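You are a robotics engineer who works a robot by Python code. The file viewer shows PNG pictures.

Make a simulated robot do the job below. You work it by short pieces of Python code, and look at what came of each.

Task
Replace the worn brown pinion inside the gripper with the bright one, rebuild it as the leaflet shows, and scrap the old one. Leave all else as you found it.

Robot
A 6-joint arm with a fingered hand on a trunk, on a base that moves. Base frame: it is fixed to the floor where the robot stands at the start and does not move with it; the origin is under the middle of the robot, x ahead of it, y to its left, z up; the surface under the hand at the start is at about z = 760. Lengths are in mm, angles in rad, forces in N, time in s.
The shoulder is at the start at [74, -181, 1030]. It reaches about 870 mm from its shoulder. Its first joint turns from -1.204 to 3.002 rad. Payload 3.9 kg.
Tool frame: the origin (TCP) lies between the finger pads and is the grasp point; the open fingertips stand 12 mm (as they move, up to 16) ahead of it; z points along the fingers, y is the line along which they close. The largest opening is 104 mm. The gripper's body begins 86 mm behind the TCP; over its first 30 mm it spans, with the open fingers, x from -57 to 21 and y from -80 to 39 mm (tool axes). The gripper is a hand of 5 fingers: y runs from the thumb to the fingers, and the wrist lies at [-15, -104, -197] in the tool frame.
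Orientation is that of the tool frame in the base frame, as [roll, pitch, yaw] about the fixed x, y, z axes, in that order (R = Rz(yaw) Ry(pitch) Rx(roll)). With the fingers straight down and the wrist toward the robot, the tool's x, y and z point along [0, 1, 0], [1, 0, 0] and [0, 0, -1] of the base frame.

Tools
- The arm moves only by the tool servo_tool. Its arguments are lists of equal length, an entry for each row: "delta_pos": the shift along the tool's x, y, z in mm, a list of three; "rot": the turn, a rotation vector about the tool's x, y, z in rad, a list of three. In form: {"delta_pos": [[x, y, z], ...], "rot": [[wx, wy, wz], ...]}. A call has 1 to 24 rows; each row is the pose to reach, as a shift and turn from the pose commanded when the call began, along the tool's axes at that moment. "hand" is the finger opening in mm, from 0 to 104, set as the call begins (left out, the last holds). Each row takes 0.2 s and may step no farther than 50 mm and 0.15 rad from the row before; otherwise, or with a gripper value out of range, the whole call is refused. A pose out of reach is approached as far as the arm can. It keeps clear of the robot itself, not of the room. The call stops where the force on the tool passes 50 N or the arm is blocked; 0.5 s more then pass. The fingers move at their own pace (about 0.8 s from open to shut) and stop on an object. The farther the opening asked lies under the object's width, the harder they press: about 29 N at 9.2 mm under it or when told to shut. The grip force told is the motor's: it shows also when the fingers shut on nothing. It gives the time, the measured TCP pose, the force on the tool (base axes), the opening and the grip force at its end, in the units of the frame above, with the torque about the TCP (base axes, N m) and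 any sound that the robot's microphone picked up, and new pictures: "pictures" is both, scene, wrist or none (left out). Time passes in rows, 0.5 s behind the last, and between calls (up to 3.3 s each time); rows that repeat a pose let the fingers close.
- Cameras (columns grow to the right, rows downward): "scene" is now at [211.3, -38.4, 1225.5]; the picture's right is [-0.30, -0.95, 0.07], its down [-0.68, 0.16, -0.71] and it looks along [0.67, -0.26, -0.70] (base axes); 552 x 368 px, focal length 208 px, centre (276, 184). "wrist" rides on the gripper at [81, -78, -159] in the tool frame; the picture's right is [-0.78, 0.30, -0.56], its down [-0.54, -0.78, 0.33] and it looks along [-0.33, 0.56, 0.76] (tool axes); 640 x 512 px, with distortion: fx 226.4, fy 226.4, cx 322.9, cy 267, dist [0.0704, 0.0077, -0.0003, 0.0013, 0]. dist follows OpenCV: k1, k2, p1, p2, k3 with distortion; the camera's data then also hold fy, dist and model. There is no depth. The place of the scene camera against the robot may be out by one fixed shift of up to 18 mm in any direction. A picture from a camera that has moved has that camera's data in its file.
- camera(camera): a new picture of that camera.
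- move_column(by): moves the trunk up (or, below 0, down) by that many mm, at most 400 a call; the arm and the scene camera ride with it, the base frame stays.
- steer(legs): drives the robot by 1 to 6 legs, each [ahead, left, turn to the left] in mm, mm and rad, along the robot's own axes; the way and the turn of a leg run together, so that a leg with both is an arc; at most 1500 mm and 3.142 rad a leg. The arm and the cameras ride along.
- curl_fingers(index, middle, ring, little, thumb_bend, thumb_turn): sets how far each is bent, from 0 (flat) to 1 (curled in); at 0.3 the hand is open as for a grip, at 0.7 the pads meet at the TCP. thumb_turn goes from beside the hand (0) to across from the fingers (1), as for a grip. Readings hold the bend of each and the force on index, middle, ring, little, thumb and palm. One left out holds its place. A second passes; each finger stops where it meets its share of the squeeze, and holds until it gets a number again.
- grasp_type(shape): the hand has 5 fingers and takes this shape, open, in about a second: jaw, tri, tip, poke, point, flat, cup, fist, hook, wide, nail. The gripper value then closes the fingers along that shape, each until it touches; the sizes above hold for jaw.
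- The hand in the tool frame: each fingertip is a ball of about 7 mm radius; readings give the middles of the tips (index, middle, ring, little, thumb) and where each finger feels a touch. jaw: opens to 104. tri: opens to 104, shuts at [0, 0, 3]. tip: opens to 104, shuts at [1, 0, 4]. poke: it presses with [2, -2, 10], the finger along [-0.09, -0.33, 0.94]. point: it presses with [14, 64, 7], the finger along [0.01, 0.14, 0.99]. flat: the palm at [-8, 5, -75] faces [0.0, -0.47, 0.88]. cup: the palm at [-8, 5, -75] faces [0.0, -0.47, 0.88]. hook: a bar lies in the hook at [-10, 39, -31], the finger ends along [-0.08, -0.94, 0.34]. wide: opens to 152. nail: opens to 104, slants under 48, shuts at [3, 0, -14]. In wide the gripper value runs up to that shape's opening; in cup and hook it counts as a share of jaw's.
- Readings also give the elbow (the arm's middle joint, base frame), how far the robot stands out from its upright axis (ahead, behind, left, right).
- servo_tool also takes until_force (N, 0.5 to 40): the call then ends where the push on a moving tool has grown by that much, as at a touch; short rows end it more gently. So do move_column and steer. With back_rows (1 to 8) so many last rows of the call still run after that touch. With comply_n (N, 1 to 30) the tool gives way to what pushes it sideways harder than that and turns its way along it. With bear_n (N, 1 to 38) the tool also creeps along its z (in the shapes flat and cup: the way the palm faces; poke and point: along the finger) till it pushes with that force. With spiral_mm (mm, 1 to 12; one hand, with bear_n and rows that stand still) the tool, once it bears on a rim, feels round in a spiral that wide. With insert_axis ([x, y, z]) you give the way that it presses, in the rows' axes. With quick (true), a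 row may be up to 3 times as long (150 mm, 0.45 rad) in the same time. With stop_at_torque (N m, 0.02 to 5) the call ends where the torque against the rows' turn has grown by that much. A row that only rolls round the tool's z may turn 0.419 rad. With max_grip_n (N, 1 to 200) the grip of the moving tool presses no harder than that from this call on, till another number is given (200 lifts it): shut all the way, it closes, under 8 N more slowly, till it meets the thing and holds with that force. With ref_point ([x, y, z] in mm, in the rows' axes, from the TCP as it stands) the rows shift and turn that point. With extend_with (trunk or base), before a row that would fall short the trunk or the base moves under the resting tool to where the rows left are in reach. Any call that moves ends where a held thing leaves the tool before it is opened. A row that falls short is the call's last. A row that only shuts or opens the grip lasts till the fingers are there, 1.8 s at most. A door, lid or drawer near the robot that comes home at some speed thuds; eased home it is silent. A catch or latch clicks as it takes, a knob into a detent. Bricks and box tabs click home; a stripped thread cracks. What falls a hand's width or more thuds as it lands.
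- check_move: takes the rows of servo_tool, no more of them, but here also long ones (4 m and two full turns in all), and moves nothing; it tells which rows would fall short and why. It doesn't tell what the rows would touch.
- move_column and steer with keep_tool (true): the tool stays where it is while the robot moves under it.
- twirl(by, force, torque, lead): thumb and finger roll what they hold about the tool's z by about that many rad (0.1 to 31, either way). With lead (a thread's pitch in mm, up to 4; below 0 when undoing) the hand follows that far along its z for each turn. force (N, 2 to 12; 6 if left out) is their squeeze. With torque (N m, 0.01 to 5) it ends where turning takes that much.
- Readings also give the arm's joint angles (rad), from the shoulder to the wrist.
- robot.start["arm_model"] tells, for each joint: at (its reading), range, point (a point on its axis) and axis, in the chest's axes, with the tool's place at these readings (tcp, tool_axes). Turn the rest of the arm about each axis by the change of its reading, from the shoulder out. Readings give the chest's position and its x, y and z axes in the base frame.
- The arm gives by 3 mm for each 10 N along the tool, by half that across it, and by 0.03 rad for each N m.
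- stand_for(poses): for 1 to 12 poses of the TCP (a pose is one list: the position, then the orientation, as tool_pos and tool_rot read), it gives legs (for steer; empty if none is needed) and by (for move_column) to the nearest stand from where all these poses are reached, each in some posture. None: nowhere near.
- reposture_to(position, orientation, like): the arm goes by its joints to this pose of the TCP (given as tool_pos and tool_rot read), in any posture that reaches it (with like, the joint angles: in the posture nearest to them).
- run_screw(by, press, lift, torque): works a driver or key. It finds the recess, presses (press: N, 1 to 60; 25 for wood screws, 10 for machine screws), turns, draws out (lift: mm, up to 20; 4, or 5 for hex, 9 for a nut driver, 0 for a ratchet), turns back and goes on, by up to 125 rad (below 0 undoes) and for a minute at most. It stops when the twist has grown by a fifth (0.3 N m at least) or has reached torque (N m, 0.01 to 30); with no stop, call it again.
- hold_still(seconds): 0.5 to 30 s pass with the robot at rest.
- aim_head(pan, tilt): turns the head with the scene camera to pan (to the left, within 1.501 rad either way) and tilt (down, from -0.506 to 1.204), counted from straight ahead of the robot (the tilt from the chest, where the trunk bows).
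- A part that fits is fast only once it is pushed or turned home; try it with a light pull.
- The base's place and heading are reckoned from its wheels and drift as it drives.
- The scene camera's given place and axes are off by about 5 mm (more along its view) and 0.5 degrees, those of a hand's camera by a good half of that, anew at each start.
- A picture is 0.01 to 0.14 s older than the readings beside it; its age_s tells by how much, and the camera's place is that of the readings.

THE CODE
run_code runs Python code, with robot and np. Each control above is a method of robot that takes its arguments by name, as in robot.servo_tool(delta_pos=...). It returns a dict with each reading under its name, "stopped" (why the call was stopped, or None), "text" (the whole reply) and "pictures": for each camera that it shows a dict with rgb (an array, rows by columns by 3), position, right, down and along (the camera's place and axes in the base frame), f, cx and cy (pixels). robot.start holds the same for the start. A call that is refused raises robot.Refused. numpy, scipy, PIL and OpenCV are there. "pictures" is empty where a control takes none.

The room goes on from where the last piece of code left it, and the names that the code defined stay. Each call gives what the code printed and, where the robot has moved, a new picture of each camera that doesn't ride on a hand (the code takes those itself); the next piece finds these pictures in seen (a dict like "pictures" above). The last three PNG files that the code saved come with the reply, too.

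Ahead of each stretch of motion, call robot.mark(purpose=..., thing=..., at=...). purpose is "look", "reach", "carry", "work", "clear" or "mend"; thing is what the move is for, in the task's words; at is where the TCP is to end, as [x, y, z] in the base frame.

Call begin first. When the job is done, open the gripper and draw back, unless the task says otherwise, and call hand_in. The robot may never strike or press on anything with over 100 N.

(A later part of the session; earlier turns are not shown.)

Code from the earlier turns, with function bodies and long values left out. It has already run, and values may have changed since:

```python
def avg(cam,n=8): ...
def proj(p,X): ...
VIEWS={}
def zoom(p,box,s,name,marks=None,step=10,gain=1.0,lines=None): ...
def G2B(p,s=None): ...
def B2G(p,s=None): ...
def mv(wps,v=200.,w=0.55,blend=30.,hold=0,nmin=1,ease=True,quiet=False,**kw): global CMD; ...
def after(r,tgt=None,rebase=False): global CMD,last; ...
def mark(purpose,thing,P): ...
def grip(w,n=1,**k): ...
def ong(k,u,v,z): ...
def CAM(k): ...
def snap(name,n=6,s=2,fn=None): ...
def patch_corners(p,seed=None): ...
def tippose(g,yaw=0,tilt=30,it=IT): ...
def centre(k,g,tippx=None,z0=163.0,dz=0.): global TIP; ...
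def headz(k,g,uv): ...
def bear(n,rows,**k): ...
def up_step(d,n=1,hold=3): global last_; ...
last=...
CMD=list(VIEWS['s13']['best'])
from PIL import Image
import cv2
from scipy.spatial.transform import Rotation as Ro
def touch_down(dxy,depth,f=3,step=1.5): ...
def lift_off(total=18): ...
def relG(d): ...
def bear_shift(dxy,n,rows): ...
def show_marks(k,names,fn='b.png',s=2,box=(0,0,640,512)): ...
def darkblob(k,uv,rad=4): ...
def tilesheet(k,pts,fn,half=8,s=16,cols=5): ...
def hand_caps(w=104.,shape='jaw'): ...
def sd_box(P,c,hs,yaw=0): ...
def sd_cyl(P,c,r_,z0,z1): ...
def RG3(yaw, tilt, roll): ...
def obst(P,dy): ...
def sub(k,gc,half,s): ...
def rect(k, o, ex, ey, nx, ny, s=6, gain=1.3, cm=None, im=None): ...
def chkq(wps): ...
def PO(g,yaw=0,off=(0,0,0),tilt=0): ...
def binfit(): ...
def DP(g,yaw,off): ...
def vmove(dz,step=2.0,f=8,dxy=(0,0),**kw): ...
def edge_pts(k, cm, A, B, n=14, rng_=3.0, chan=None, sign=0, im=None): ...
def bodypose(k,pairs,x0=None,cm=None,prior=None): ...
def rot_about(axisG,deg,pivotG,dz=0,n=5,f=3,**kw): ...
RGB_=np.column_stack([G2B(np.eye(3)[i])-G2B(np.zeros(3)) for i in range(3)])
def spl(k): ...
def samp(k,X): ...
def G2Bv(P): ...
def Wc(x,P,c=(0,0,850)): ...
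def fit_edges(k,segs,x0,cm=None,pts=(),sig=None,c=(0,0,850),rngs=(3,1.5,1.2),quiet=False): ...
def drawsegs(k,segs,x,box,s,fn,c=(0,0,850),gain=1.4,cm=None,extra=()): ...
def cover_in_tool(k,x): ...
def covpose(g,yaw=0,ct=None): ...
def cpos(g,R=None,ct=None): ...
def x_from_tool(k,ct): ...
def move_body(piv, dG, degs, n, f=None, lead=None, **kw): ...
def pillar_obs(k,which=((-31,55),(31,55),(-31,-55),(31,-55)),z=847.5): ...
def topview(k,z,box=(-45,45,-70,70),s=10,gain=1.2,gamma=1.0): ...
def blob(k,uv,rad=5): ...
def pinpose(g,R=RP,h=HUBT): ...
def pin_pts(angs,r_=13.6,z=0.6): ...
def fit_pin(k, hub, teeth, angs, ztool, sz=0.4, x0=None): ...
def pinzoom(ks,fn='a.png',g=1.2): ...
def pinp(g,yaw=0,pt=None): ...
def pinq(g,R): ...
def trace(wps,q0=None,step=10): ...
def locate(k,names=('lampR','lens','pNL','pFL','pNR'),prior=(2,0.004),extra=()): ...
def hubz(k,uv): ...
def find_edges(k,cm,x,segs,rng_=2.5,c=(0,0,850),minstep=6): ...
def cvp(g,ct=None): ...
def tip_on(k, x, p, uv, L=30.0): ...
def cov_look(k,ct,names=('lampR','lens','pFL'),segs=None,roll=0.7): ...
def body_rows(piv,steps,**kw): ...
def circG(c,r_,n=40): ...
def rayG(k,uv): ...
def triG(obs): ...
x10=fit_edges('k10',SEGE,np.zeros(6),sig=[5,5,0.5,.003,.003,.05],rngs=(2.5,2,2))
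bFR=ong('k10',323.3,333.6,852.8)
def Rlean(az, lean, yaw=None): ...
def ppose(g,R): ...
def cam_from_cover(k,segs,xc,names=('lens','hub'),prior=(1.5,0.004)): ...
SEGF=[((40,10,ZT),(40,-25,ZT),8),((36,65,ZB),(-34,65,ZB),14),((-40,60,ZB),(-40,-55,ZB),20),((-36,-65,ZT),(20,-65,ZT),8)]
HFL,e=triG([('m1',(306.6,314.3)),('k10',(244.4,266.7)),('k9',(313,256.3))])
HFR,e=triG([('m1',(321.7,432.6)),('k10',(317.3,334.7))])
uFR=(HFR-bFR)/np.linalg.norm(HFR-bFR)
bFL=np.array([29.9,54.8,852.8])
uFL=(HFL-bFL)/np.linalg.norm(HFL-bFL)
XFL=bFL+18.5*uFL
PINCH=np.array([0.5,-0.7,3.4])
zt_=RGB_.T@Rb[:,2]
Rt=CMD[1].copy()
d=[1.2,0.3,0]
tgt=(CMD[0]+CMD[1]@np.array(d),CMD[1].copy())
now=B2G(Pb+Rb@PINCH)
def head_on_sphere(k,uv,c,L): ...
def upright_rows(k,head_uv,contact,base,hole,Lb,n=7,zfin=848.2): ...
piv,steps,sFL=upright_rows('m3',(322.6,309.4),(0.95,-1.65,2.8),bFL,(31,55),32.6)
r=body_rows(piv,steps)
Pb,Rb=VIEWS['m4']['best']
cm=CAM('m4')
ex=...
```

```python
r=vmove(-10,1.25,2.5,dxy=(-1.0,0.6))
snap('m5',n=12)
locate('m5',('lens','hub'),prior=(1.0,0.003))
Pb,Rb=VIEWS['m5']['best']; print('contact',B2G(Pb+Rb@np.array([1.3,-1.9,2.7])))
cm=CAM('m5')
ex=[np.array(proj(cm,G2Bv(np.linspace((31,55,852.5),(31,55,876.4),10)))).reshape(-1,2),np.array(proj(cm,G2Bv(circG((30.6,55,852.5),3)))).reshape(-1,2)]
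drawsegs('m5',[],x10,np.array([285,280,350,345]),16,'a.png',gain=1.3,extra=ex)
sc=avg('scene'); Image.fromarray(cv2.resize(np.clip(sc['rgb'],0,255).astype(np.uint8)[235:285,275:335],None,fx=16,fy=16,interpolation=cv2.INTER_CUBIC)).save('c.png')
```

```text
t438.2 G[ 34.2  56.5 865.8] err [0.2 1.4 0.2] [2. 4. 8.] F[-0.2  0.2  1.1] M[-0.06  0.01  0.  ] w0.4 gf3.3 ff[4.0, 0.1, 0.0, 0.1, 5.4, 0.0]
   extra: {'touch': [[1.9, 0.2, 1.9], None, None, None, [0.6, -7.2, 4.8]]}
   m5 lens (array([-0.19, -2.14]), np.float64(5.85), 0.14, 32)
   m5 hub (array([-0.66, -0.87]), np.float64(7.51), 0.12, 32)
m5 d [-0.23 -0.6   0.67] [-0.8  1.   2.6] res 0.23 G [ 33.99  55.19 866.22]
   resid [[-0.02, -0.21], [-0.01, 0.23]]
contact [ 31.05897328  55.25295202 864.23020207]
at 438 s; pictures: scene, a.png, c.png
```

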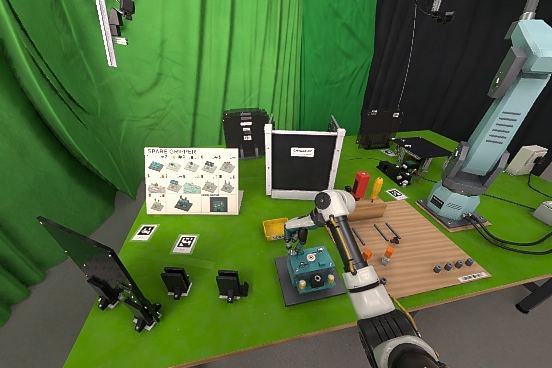

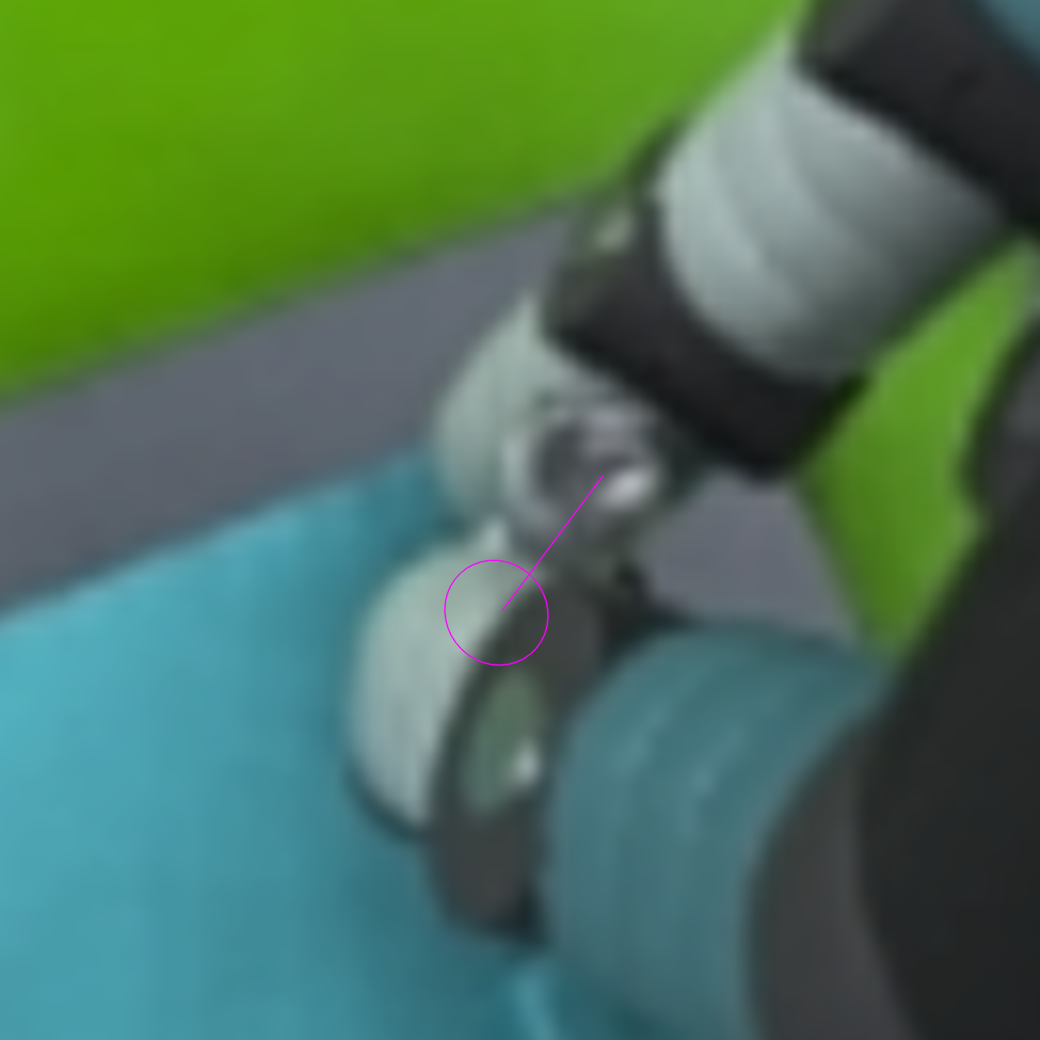

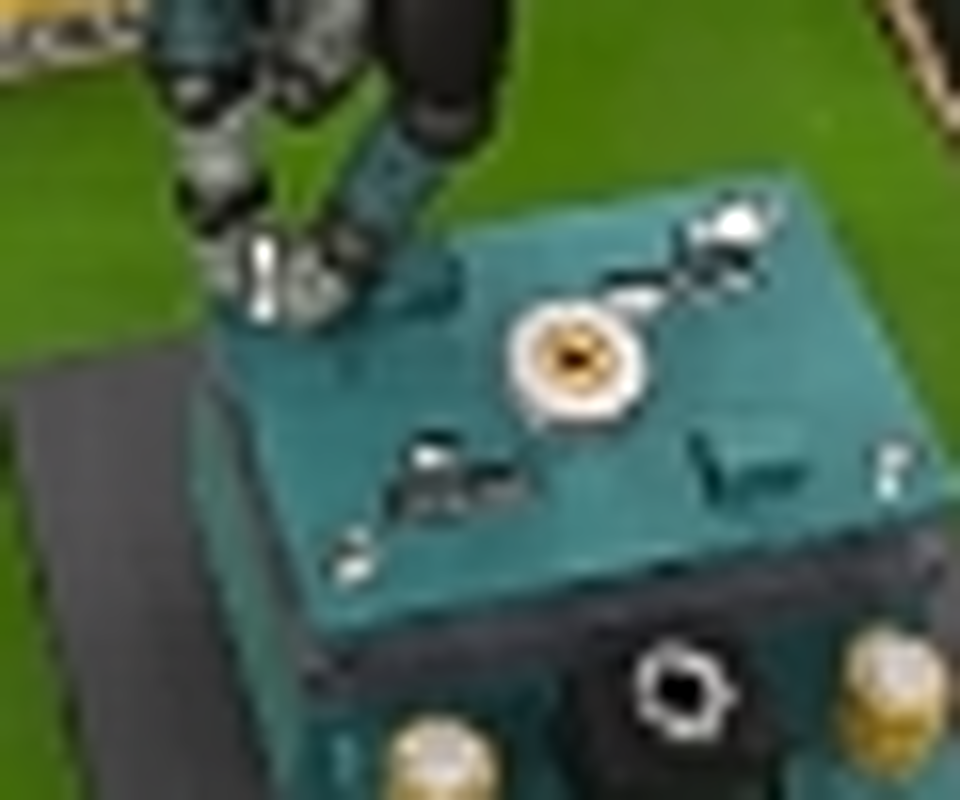

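```python
Rm=CMD[1].copy(); up=Rm.T@np.array([0,0,1.])
st=[0.5,1.5,3,8,18,30]
r=robot.servo_tool(delta_pos=[list(up*s) for s in st],rot=[[0,0,0]]*len(st),hand=18)
tgt=(CMD[0]+np.array([0,0,st[-1]]),Rm); after(r,tgt); CMD[0]=tgt[0]
snap('m6',n=12)
locate('m6',('lens','hub'),prior=(1.0,0.003))
cm=CAM('m6')
ex=[np.array(proj(cm,G2Bv(circG((a,b,859.2),4.2)))).reshape(-1,2) for a in (-31,31) for b in (-55,55)]
drawsegs('m6',[],x10,np.array([230,290,380,470]),6,'a.png',gain=1.2,extra=ex)
sc=avg('scene'); Image.fromarray(cv2.resize(np.clip(sc['rgb'],0,255).astype(np.uint8)[235:285,275:335],None,fx=16,fy=16,interpolation=cv2.INTER_CUBIC)).save('c.png')
```

```text
t440.5 G[ 33.9  55.7 894.6] err [-0.2  0.6 -1. ] [-3.  5.  8.] F[ 0.1 -0.2 -0.2] M[-0.01  0.01  0.03] w19.4 gf0.0 ff[0.0, 0.0, 0.0, 0.0, 0.0, 0.0]
   m6 lens (array([ 0.9 , -1.69]), np.float64(5.8), 0.13, 32)
   m6 hub (array([ 0.47, -0.14]), np.float64(7.45), 0.13, 32)
m6 d [-0.71  0.17  0.72] [-0.9  1.6  3.3] res 0.43 G [ 33.63  55.77 895.54]
   resid [[-0.02, -0.37], [0.05, 0.43]]
at 440 s; pictures: scene, a.png, c.png
```

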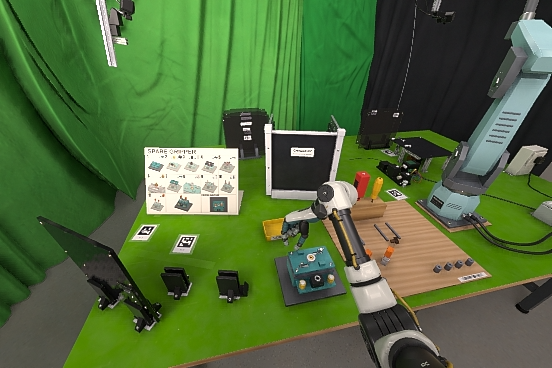

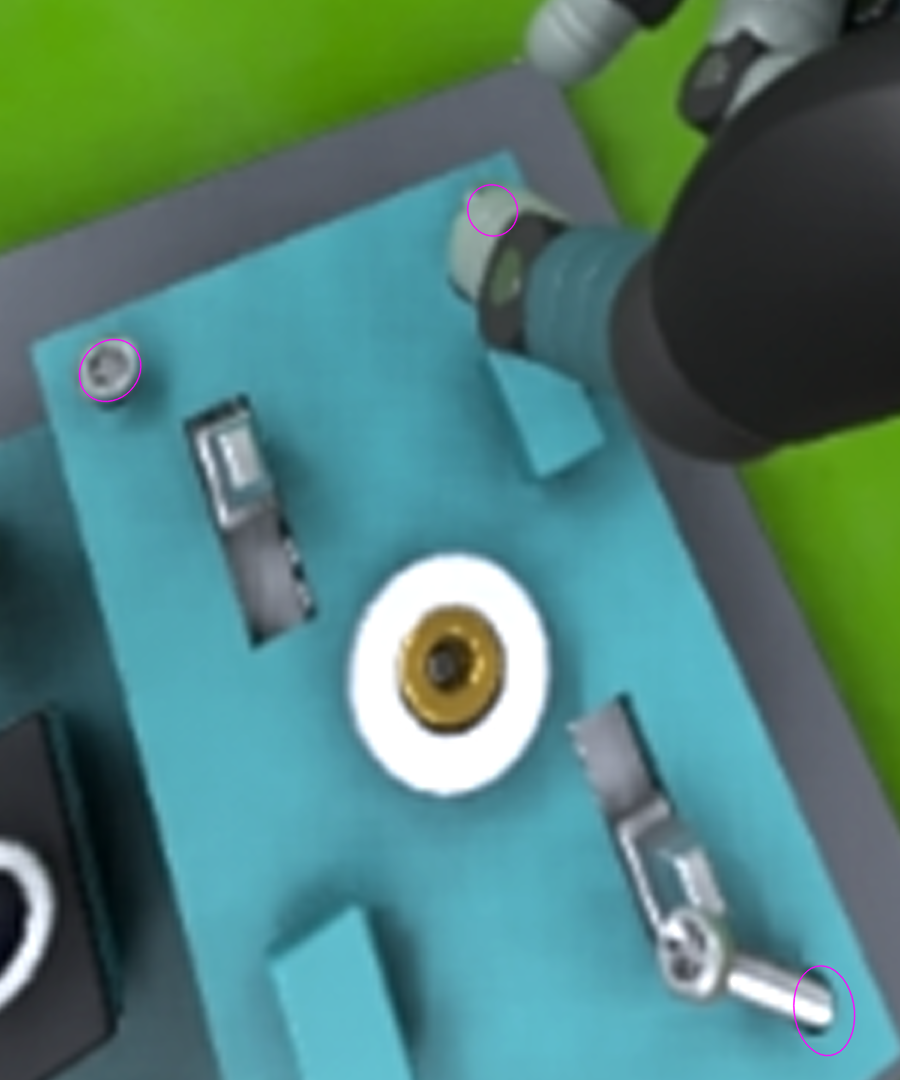

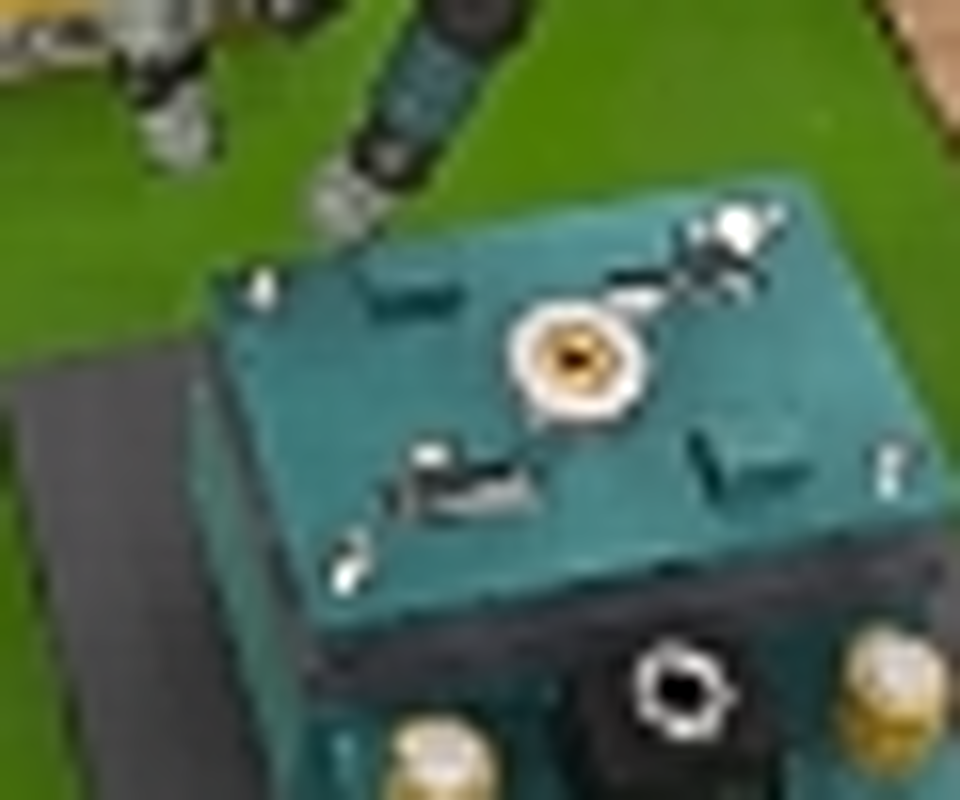

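```python
import inspect
p=snap('n0',6)
S=avg('scene'); VIEWS['sn0']=S
cm=CAM('n0')
zoom(VIEWS['n0'],(0,0,640,512),2,'a.png',step=50)
u=np.ravel(proj(S,G2B(np.array([0,0,860.]))))
print(u)
zoom(S,(u[0]-45,u[1]-35,u[0]+45,u[1]+35),12,'b.png')
```

```text
[311.72354625 262.99243359]
at 440 s; pictures: a.png, b.png
```

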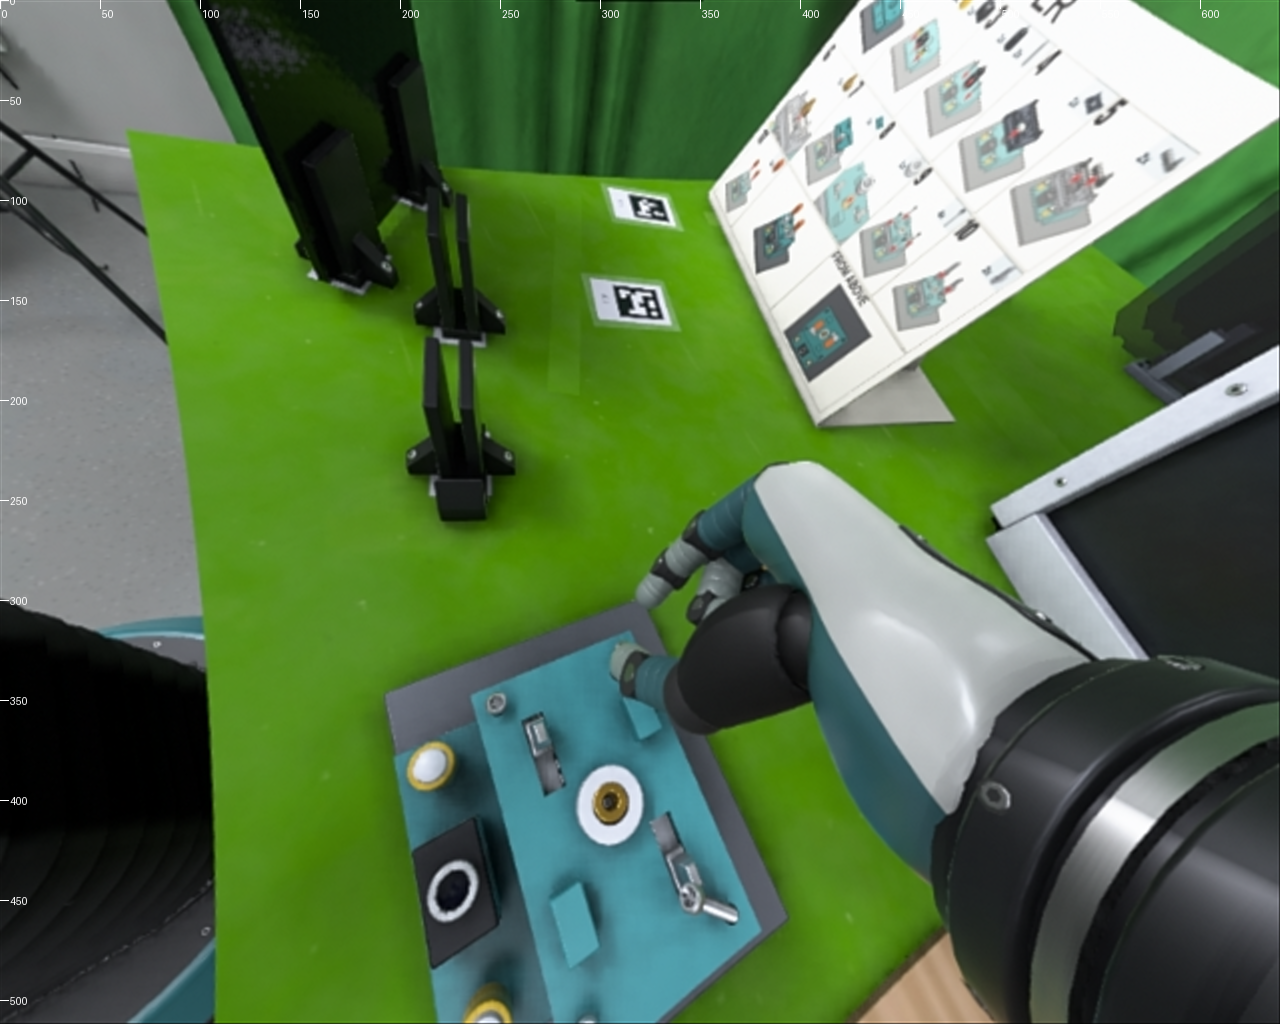

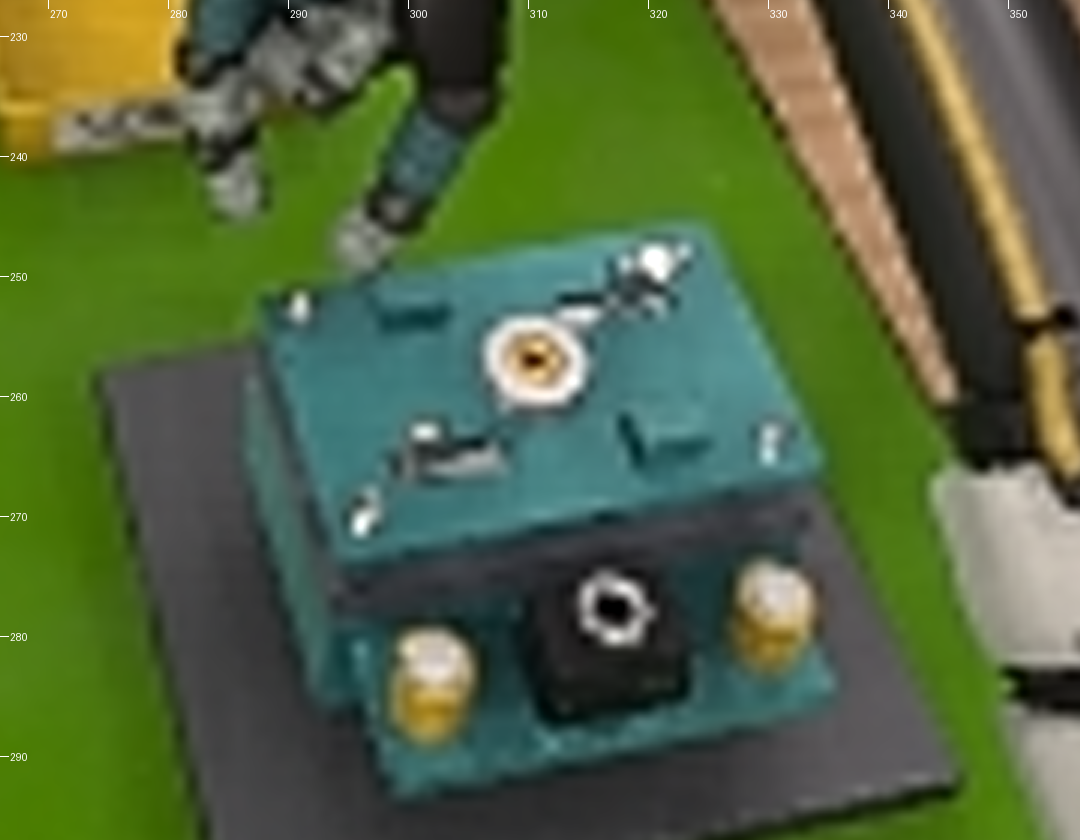

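```python
ob=locate('n0',names=('lens','hub','pNL'))
cm=CAM('n0')
print(HFR,bFR,uFR)
print(proj(cm,[G2B(HFR),G2B(bFR)]))
zoom(VIEWS['n0'],(315,400,395,480),12,'a.png',marks=proj(cm,[G2B(HFR),G2B(bFR),G2B(np.array([19,-35,868.])),G2B(np.array([31,-55,852.5]))]))
print([k for k in VIEWS][-25:])
```

```text
n0 lens (array([ 0.91, -1.69]), np.float64(5.8), 0.13, 32)
   n0 hub (array([ 0.44, -0.16]), np.float64(7.46), 0.12, 32)
   n0 pNL (array([-0.03, -3.23]), np.float64(2.79), 0.08, 32)
n0 d [-0.79 -0.24 -3.01] [-4.5  3.7  5.2] res 1.28 G [ 33.63  55.35 891.81]
   resid [[0.8, 0.02], [-0.36, 1.09], [-0.58, -1.28]]
[ 14.14596347 -37.73117669 875.49636538] [ 31.5201893  -54.72151296 852.8       ] [-0.52251001  0.51096497  0.68256728]
[[346.86740179 448.63266348]
 [365.53565638 455.7194325 ]]
['n3', 'n4', 'n5', 'n6', 'n7', 'n8', 'n9', 'k1', 'k2', 'k3', 'k4', 'k5', 'k6', 'k7', 'k8', 'k9', 'k10', 'm1', 'm2', 'm3', 'm4', 'm5', 'm6', 'n0', 'sn0']
at 440 s; pictures: a.png
```

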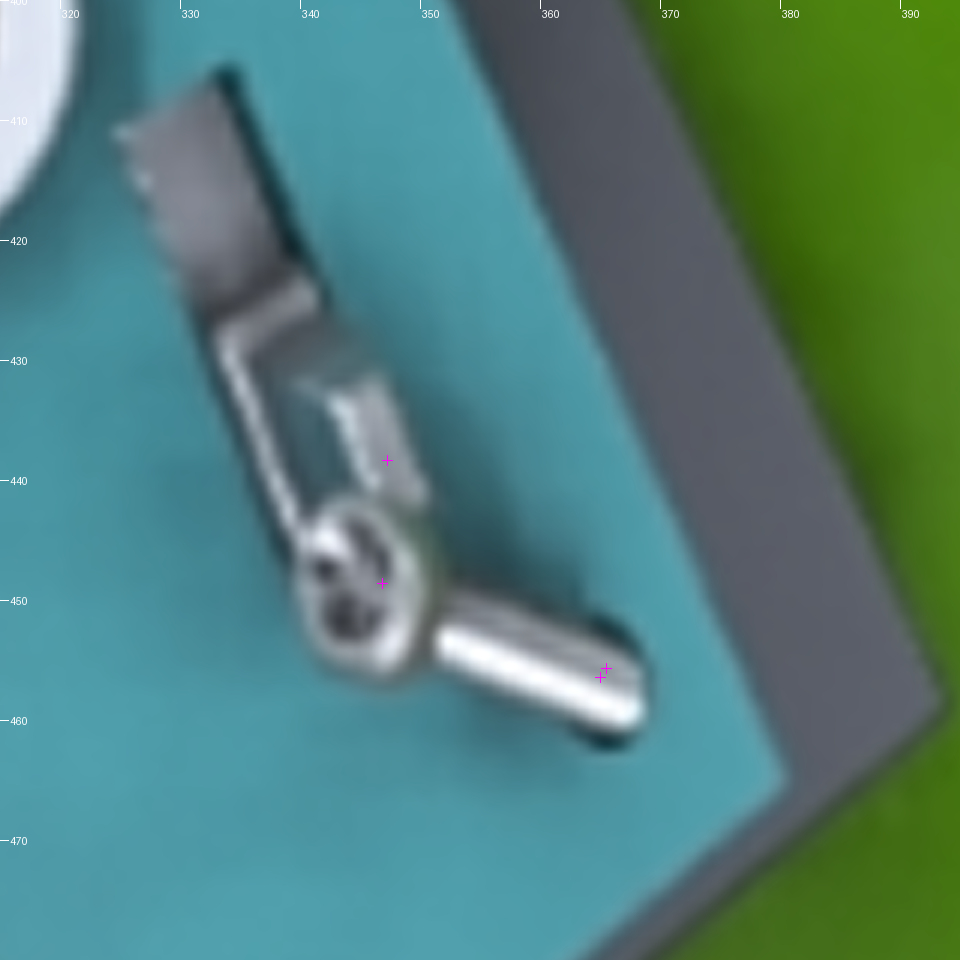

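```python
ob=locate('n0',names=('lens','hub'))
cm=CAM('n0')
print('hole',ong('n0',365.2,456.7,852.5))
print('post top',ong('n0',347,437,868))
H2=head_on_sphere('n0',(344.7,448.8),bFR,33.25); print(H2)
for k in ['m1','m2','m3','m4','m5','m6','k8','k9','k10']:
    c=CAM(k); print(k,np.round(B2G(c['position']),0),proj(c,[G2B(H2),G2B(bFR)]).round(1).tolist(), 'best' in VIEWS[k])
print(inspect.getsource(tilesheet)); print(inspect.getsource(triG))
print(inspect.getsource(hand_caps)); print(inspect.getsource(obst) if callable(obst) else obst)
```

```text
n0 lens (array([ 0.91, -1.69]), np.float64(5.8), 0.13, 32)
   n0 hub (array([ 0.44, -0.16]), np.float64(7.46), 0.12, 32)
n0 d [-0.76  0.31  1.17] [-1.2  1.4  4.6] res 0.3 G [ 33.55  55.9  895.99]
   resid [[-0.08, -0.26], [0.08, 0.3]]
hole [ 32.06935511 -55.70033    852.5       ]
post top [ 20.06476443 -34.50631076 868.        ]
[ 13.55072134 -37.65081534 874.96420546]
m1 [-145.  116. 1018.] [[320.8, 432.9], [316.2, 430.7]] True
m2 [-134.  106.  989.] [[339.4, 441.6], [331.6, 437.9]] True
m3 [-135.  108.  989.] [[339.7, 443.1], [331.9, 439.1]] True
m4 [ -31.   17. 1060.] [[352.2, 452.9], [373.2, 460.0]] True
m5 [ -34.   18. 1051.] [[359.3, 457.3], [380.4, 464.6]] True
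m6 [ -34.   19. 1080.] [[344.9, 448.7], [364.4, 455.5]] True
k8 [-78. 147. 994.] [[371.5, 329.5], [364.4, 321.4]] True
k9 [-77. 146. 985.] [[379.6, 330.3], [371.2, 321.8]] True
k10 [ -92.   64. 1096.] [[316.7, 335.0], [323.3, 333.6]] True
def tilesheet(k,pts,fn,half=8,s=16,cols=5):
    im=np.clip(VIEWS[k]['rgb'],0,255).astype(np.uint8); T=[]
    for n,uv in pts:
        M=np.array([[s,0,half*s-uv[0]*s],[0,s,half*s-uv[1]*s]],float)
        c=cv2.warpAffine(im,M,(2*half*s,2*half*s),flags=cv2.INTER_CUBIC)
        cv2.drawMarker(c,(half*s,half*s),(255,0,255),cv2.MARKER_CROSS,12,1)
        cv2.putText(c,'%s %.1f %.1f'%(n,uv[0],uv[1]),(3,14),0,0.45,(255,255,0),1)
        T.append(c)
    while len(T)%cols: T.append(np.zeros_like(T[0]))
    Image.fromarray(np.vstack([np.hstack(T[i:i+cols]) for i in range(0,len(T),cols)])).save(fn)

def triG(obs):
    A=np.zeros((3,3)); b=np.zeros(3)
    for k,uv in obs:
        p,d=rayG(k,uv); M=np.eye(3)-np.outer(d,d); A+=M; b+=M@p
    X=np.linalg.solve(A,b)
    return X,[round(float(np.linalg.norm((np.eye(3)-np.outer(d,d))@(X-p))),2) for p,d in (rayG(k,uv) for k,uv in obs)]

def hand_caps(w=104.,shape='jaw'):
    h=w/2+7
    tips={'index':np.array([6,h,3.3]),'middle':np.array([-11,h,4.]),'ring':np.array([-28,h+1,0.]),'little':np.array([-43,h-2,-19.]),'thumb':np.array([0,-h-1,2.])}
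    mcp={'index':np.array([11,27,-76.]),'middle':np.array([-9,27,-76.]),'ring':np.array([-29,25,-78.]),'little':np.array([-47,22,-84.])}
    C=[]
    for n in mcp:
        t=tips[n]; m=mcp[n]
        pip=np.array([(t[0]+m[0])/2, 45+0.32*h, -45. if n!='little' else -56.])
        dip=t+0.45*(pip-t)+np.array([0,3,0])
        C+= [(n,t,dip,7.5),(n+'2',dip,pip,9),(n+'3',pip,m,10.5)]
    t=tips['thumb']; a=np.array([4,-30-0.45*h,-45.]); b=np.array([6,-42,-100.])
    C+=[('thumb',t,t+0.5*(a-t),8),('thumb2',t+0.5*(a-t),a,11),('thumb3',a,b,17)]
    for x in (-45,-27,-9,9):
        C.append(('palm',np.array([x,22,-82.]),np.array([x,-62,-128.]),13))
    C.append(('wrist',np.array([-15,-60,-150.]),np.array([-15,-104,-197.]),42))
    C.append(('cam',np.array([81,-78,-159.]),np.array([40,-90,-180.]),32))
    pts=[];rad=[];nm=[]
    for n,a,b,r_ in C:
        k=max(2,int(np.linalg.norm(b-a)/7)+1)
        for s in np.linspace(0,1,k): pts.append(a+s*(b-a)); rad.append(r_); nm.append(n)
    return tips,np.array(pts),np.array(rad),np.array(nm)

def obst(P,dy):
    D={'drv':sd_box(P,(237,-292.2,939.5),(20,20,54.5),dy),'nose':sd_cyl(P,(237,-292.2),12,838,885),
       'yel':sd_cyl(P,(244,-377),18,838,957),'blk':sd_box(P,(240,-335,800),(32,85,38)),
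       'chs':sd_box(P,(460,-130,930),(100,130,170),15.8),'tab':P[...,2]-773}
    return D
at 440 s; pictures: none, as the robot has not moved
```

```python
bF=np.array([31.7,-55.1,852.8]); HF=head_on_sphere('n0',(344.7,448.8),bF,33.25)
uF=(HF-bF)/np.linalg.norm(HF-bF); azF=np.degrees(np.arctan2(uF[1],uF[0])); print(HF,uF,azF,np.degrees(np.arccos(uF[2])))
XF=bF+16*uF; print(XF)
R0=Rlean(azF,24,39)
Pg,_=ppose(XF,R0)
Ppre=Pg-R0[:,2]*30
print(B2G(Pg),B2G(Ppre))
Rmid=Ro.from_matrix(CMD[1]); 
from scipy.spatial.transform import Slerp
Rm=Slerp([0,1],Ro.from_matrix([CMD[1],R0]))(0.7).as_matrix()
wps=[(G2Bv(np.array([20,-10,902.])),Rm),(Ppre,R0)]
print(chkq(wps+[(Pg,R0)]))
# final upright pose
ax=np.cross(uF,[0,0,1.]); ang=np.arccos(uF[2]); ax/=np.linalg.norm(ax)
Q=Ro.from_rotvec(RGB_@ax*ang).as_matrix(); tipF=G2Bv(HF-38.2*uF)
print(chkq(wps+[(Pg,R0),(tipF+Q@(Pg-tipF),Q@R0)]))
```

```text
[ 13.62348541 -37.73819571 874.64879566] [-0.54365457  0.52215953  0.65710664] 136.15536895048393 48.92042003301283
[ 23.00152681 -46.74544756 863.31370618]
[ 22.82643926 -45.70061881 866.65700952] [ 14.02603073 -37.24816136 894.06337325]
(True, '')
(True, '')
at 440 s; pictures: scene
```

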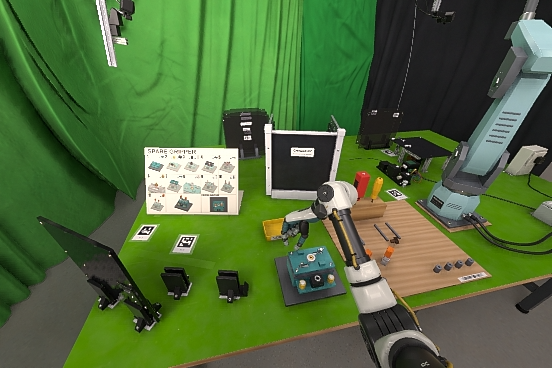

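```python
mark('mend','far-right screw',Ppre)
mv(wps,v=110,w=0.5,hand=19)
p=snap('q1',6)
ob=locate('q1',names=('lens','hub'))
cm=CAM('q1')
u=proj(cm,[G2B(HF),G2B(bF),G2B(XF)]); print(u)
zoom(VIEWS['q1'],(u[2][0]-50,u[2][1]-50,u[2][0]+50,u[2][1]+50),10,'a.png',marks=u)
zoom(VIEWS['q1'],(0,0,640,512),2,'b.png',step=50)
```

```text
t442.7 G[ 13.9 -36.3 894.3] err [-0.1  0.9  0.2] [-4.  4.  7.] F[ 1.  -0.2  0.2] M[-0.01 -0.   -0.02] w19.4 gf0.0 ff[0.1, 0.0, 0.1, 0.0, 0.0, 0.1]
   q1 lens (array([ 0.25, -1.37]), np.float64(5.79), 0.13, 32)
   q1 hub (array([-0.38, -0.06]), np.float64(7.56), 0.12, 32)
q1 d [-0.91  0.02  1.37] [-0.7  0.5  4. ] res 0.32 G [ 12.73 -36.45 895.9 ]
   resid [[-0.0, -0.25], [-0.01, 0.32]]
[[304.15739446 313.50779381]
 [300.91314234 323.68359892]
 [302.37313336 319.10418716]]
at 443 s; pictures: scene, a.png, b.png
```

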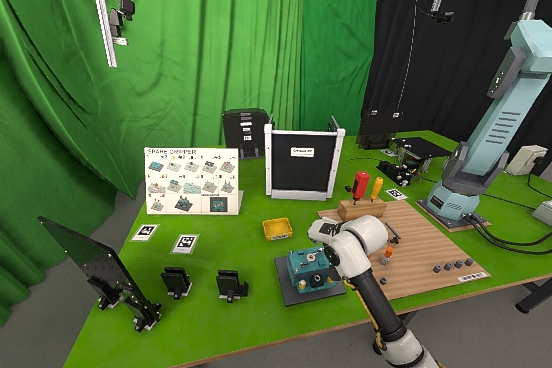

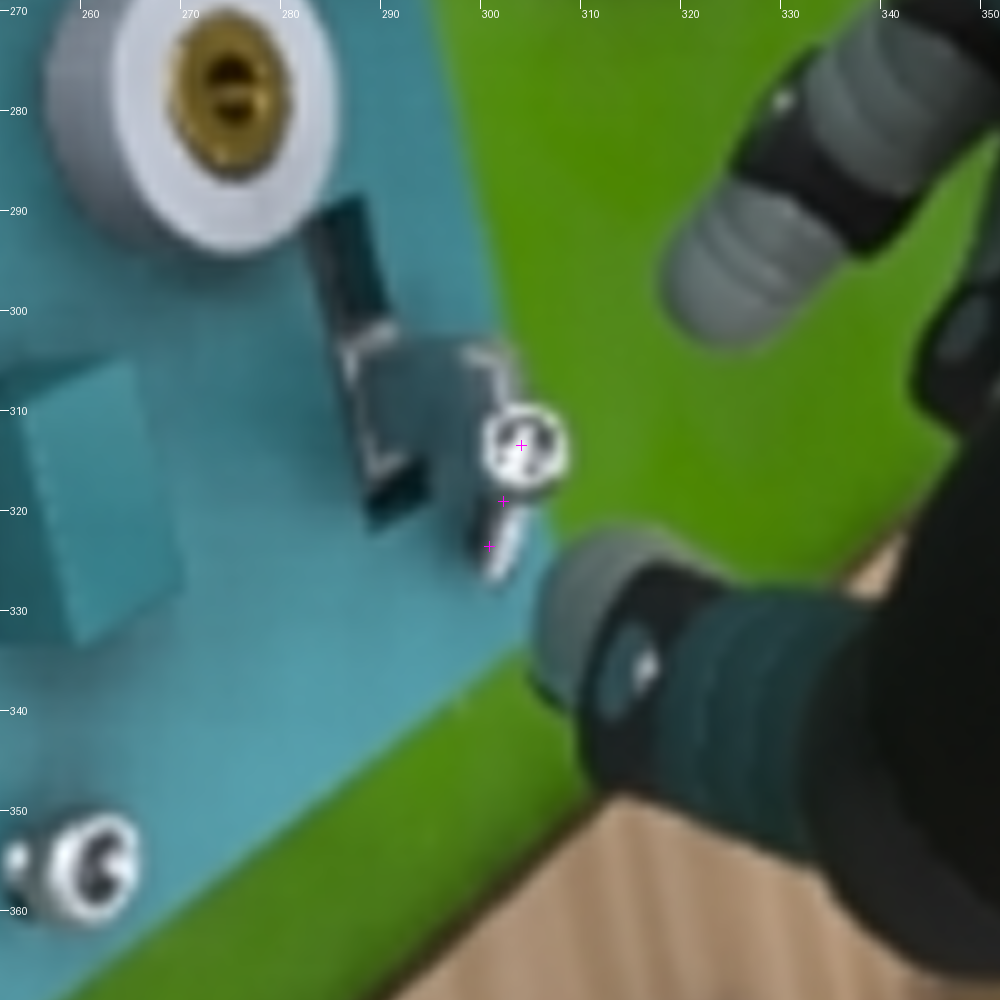

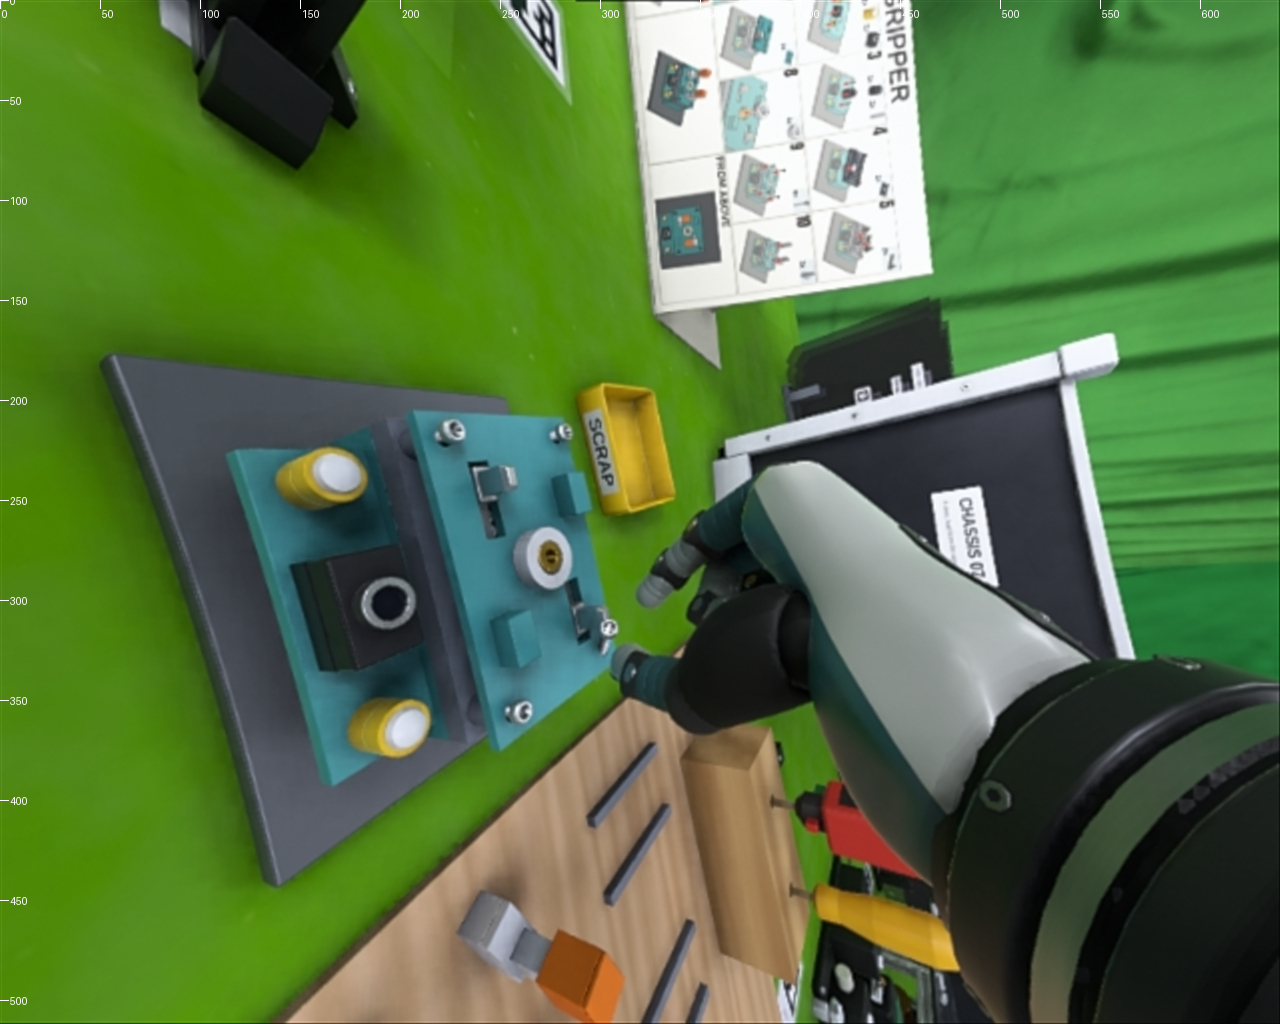

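```python
print(triG([('n0',(344.7,448.8)),('q1',(304.4,313.5))]))
cor=RGB_@np.array([1.3,-0.8,-1.0])
mark('mend','far-right screw',Pg+cor)
mv([(Pg+cor-R0[:,2]*14,R0),(Pg+cor,R0)],v=25,blend=5,until_force=3)
print(last['stopped'])
p=snap('q2',6)
ob=locate('q2',names=('lens','hub'))
cm=CAM('q2')
Pb,Rb=VIEWS['q2']['best']
tp=[Pb+Rb@np.array(last['fingertips'][i]) for i in (0,4)]
print([B2G(t).round(1) for t in tp], B2G((tp[0]+tp[1])/2).round(1))
u=proj(cm,[G2B(HF),G2B(bF),G2B(XF)]+tp); print(u)
zoom(VIEWS['q2'],(u[2][0]-40,u[2][1]-40,u[2][0]+40,u[2][1]+40),12,'a.png',marks=u)
```

```text
(array([ 13.5332959 , -37.65838852, 875.02856989]), [0.02, 0.02])
t445.3 G[ 24.6 -46.3 866.9] err [0.5 0.2 1.2] [-4.  4.  7.] F[-0.   0.5  1.5] M[-0.02  0.01 -0.01] w19.7 gf0.1 ff[0.0, 0.0, 0.0, 0.0, 1.3, 0.0]  STOPPED: stopped in row 8: the force on the tool changed by as much as was asked; the commanded pose now lies on the row's line, as far along as the tool got
   extra: {'touch': [None, None, None, None, [2.8, -20.0, 12.5]], 'stopped in row 8': "the force on the tool changed by as much as was asked; the commanded pose now lies on the row's line, as far along as the tool got"}
stopped in row 8: the force on the tool changed by as much as was asked; the commanded pose now lies on the row's line, as far along as the tool got
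   q2 lens (array([1.15, 0.95]), np.float64(5.79), 0.1, 32)
   q2 hub (array([-0.25,  2.  ]), np.float64(7.45), 0.12, 32)
q2 d [-0.93  1.65  1.85] [-0.8  0.3  5. ] res 0.39 G [ 22.33 -45.24 868.08]
   resid [[0.0, -0.27], [-0.02, 0.39]]
[array([ 36.4, -35.5, 865.4]), array([  9.9, -56.2, 864.8])] [ 23.1 -45.8 865.1]
[[322.31038404 306.81319057]
 [316.30736066 318.98044193]
 [318.98501637 313.55026562]
 [325.98750499 296.53798979]
 [314.58213729 330.19273698]]
at 445 s; pictures: scene, a.png
```

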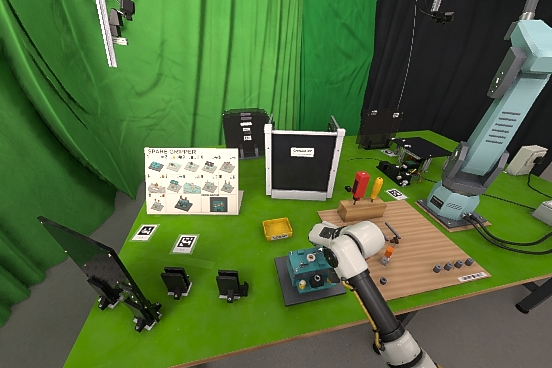

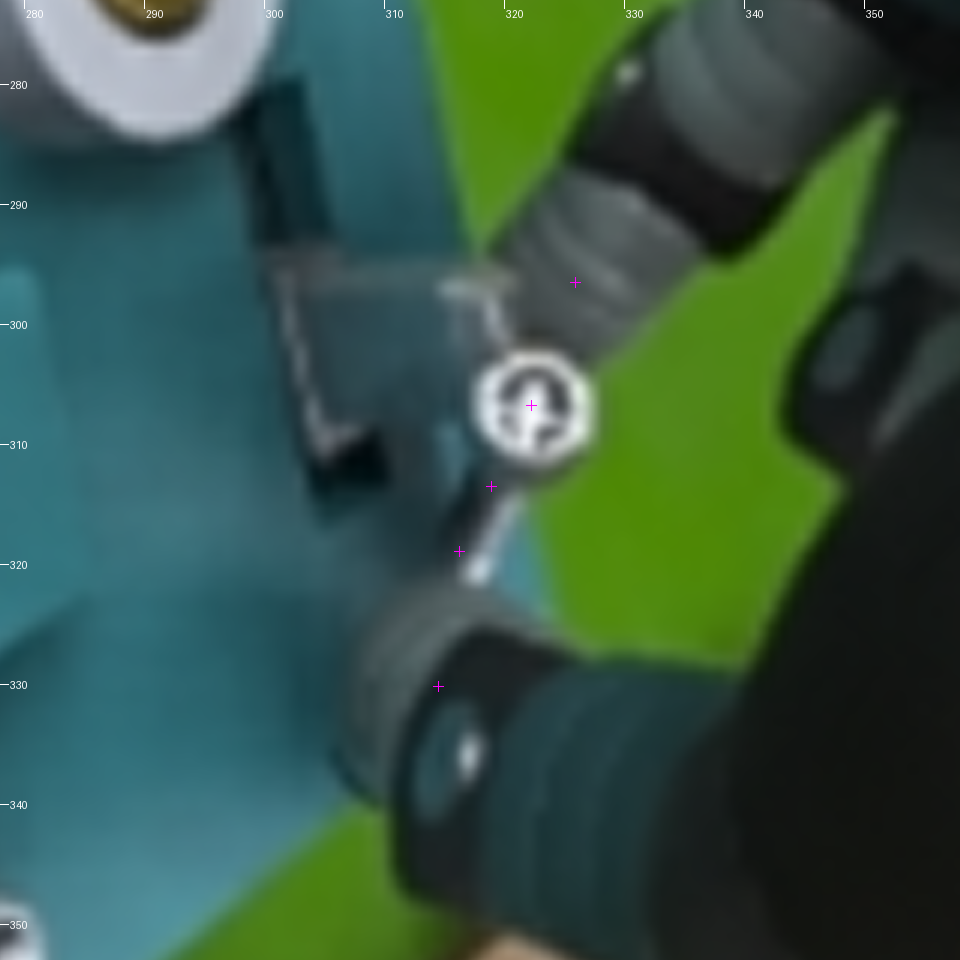

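```python
print(B2G(CMD[0]))
mark('mend','far-right screw',CMD[0]+np.array([0,0,1.2]))
vmove(1.2,0.6,0,hand=0,max_grip_n=3)
if last['grasp_force']<2 or last['grip_width']>8: grip(0,n=1,max_grip_n=3)
print(last['fingertips'],last.get('touch'))
p=snap('q3',6)
ob=locate('q3',names=('lens','hub'))
cm=CAM('q3')
Pb,Rb=VIEWS['q3']['best']
tp=[Pb+Rb@np.array(last['fingertips'][i]) for i in (0,4)]
print([B2G(t).round(1) for t in tp], B2G((tp[0]+tp[1])/2).round(1))
u=proj(cm,[G2B(HF),G2B(bF),G2B(XF)]+tp); print(u)
zoom(VIEWS['q3'],(u[2][0]-40,u[2][1]-40,u[2][0]+40,u[2][1]+40),12,'a.png',marks=u)
```

```text
[ 24.62879394 -46.27471723 866.9       ]
t446.8 G[ 24.5 -45.  868.1] err [-0.2  1.3  0. ] [0. 0. 0.] F[-0.4 -0.5  0.5] M[-0.01  0.01 -0.01] w0.1 gf2.9 ff[4.2, 0.0, 0.1, 0.1, 4.1, 0.1]
   extra: {'touch': [[1.0, 1.9, 3.6], None, None, None, [1.2, -2.9, 3.9]]}
[[1.5, 6.0, 4.7], [-8.7, -3.6, -52.0], [-24.7, -6.6, -59.5], [-36.1, -7.9, -64.7], [0.0, -9.1, 3.2]] [[1.0, 1.9, 3.6], None, None, None, [1.2, -2.9, 3.9]]
   q3 lens (array([ 0.5 , -1.36]), np.float64(5.81), 0.12, 32)
   q3 hub (array([-0.26,  0.2 ]), np.float64(7.42), 0.12, 32)
q3 d [-0.82  0.22  1.21] [-1.   0.4  5.3] res 0.37 G [ 22.7  -44.88 869.54]
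   resid [[-0.02, -0.27], [0.02, 0.37]]
[array([ 27.8, -41.3, 864.9]), array([ 16.7, -51.7, 866.2])] [ 22.2 -46.5 865.6]
[[320.6749522  307.43210923]
 [314.88845086 319.49456926]
 [317.47018904 314.10999263]
 [320.53457608 306.25794211]
 [317.54726468 322.28821679]]
at 447 s; pictures: scene, a.png
```

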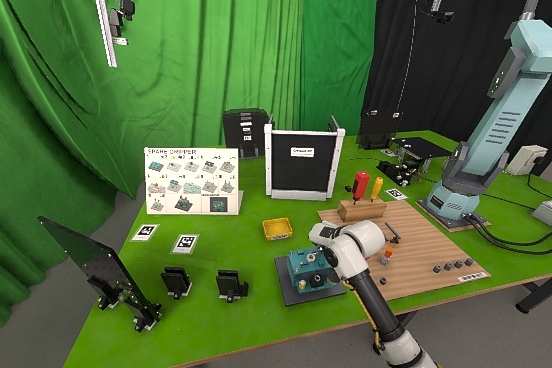

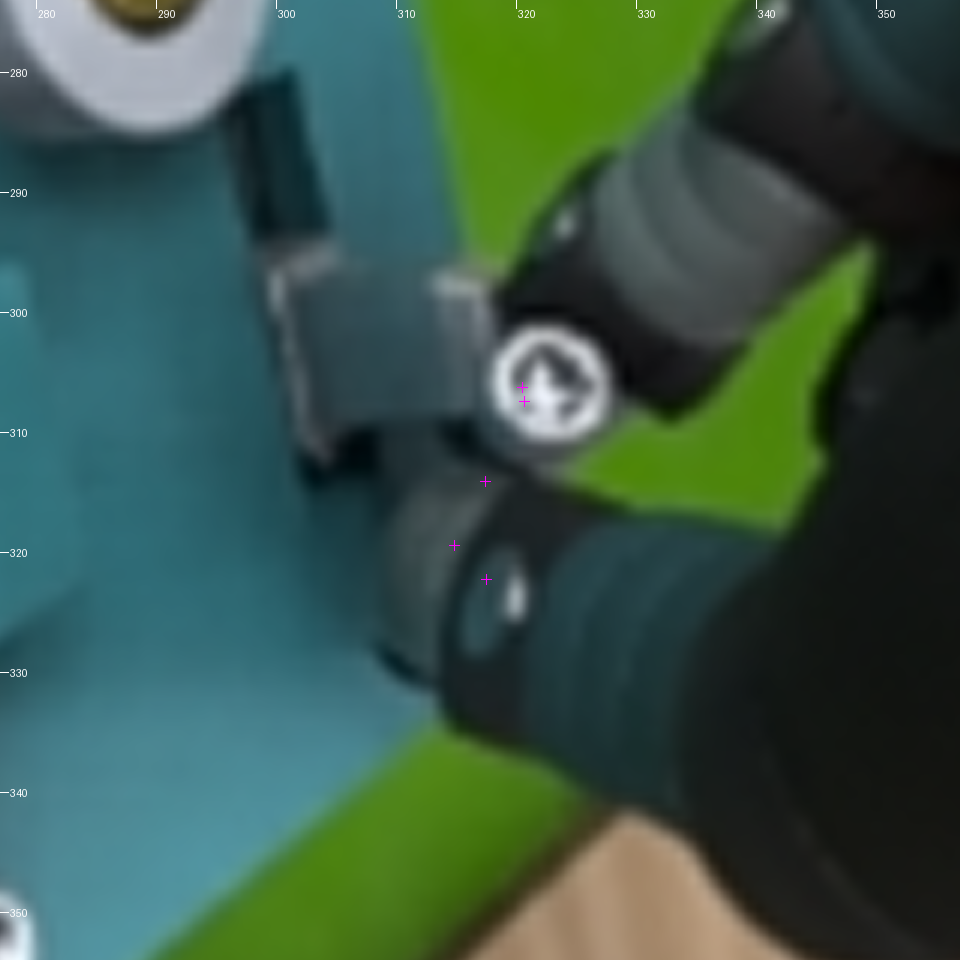

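```python
piv,steps,dh=upright_rows('q3',(322.8,305.9),(1.1,-0.5,3.75),bF,(31.4,-55.1),33.25,n=8)
print(piv,dh); print(steps[-1])
```

```text
head [ 15.6 -37.1 875.7] tip [ 34.1 -57.8 849.4] contact [ 22.8 -45.5 865.6] off axis [-0.  -0.3  0.2] lean 46.5
[ 36.0215772  -59.16850452 847.95359345] 14.896047022985263
(array([-2.69607821,  2.67534038, -1.19355566]), array([34.64940587, 31.03256955, -0.        ]))
at 447 s; pictures: none, as the robot has not moved
```

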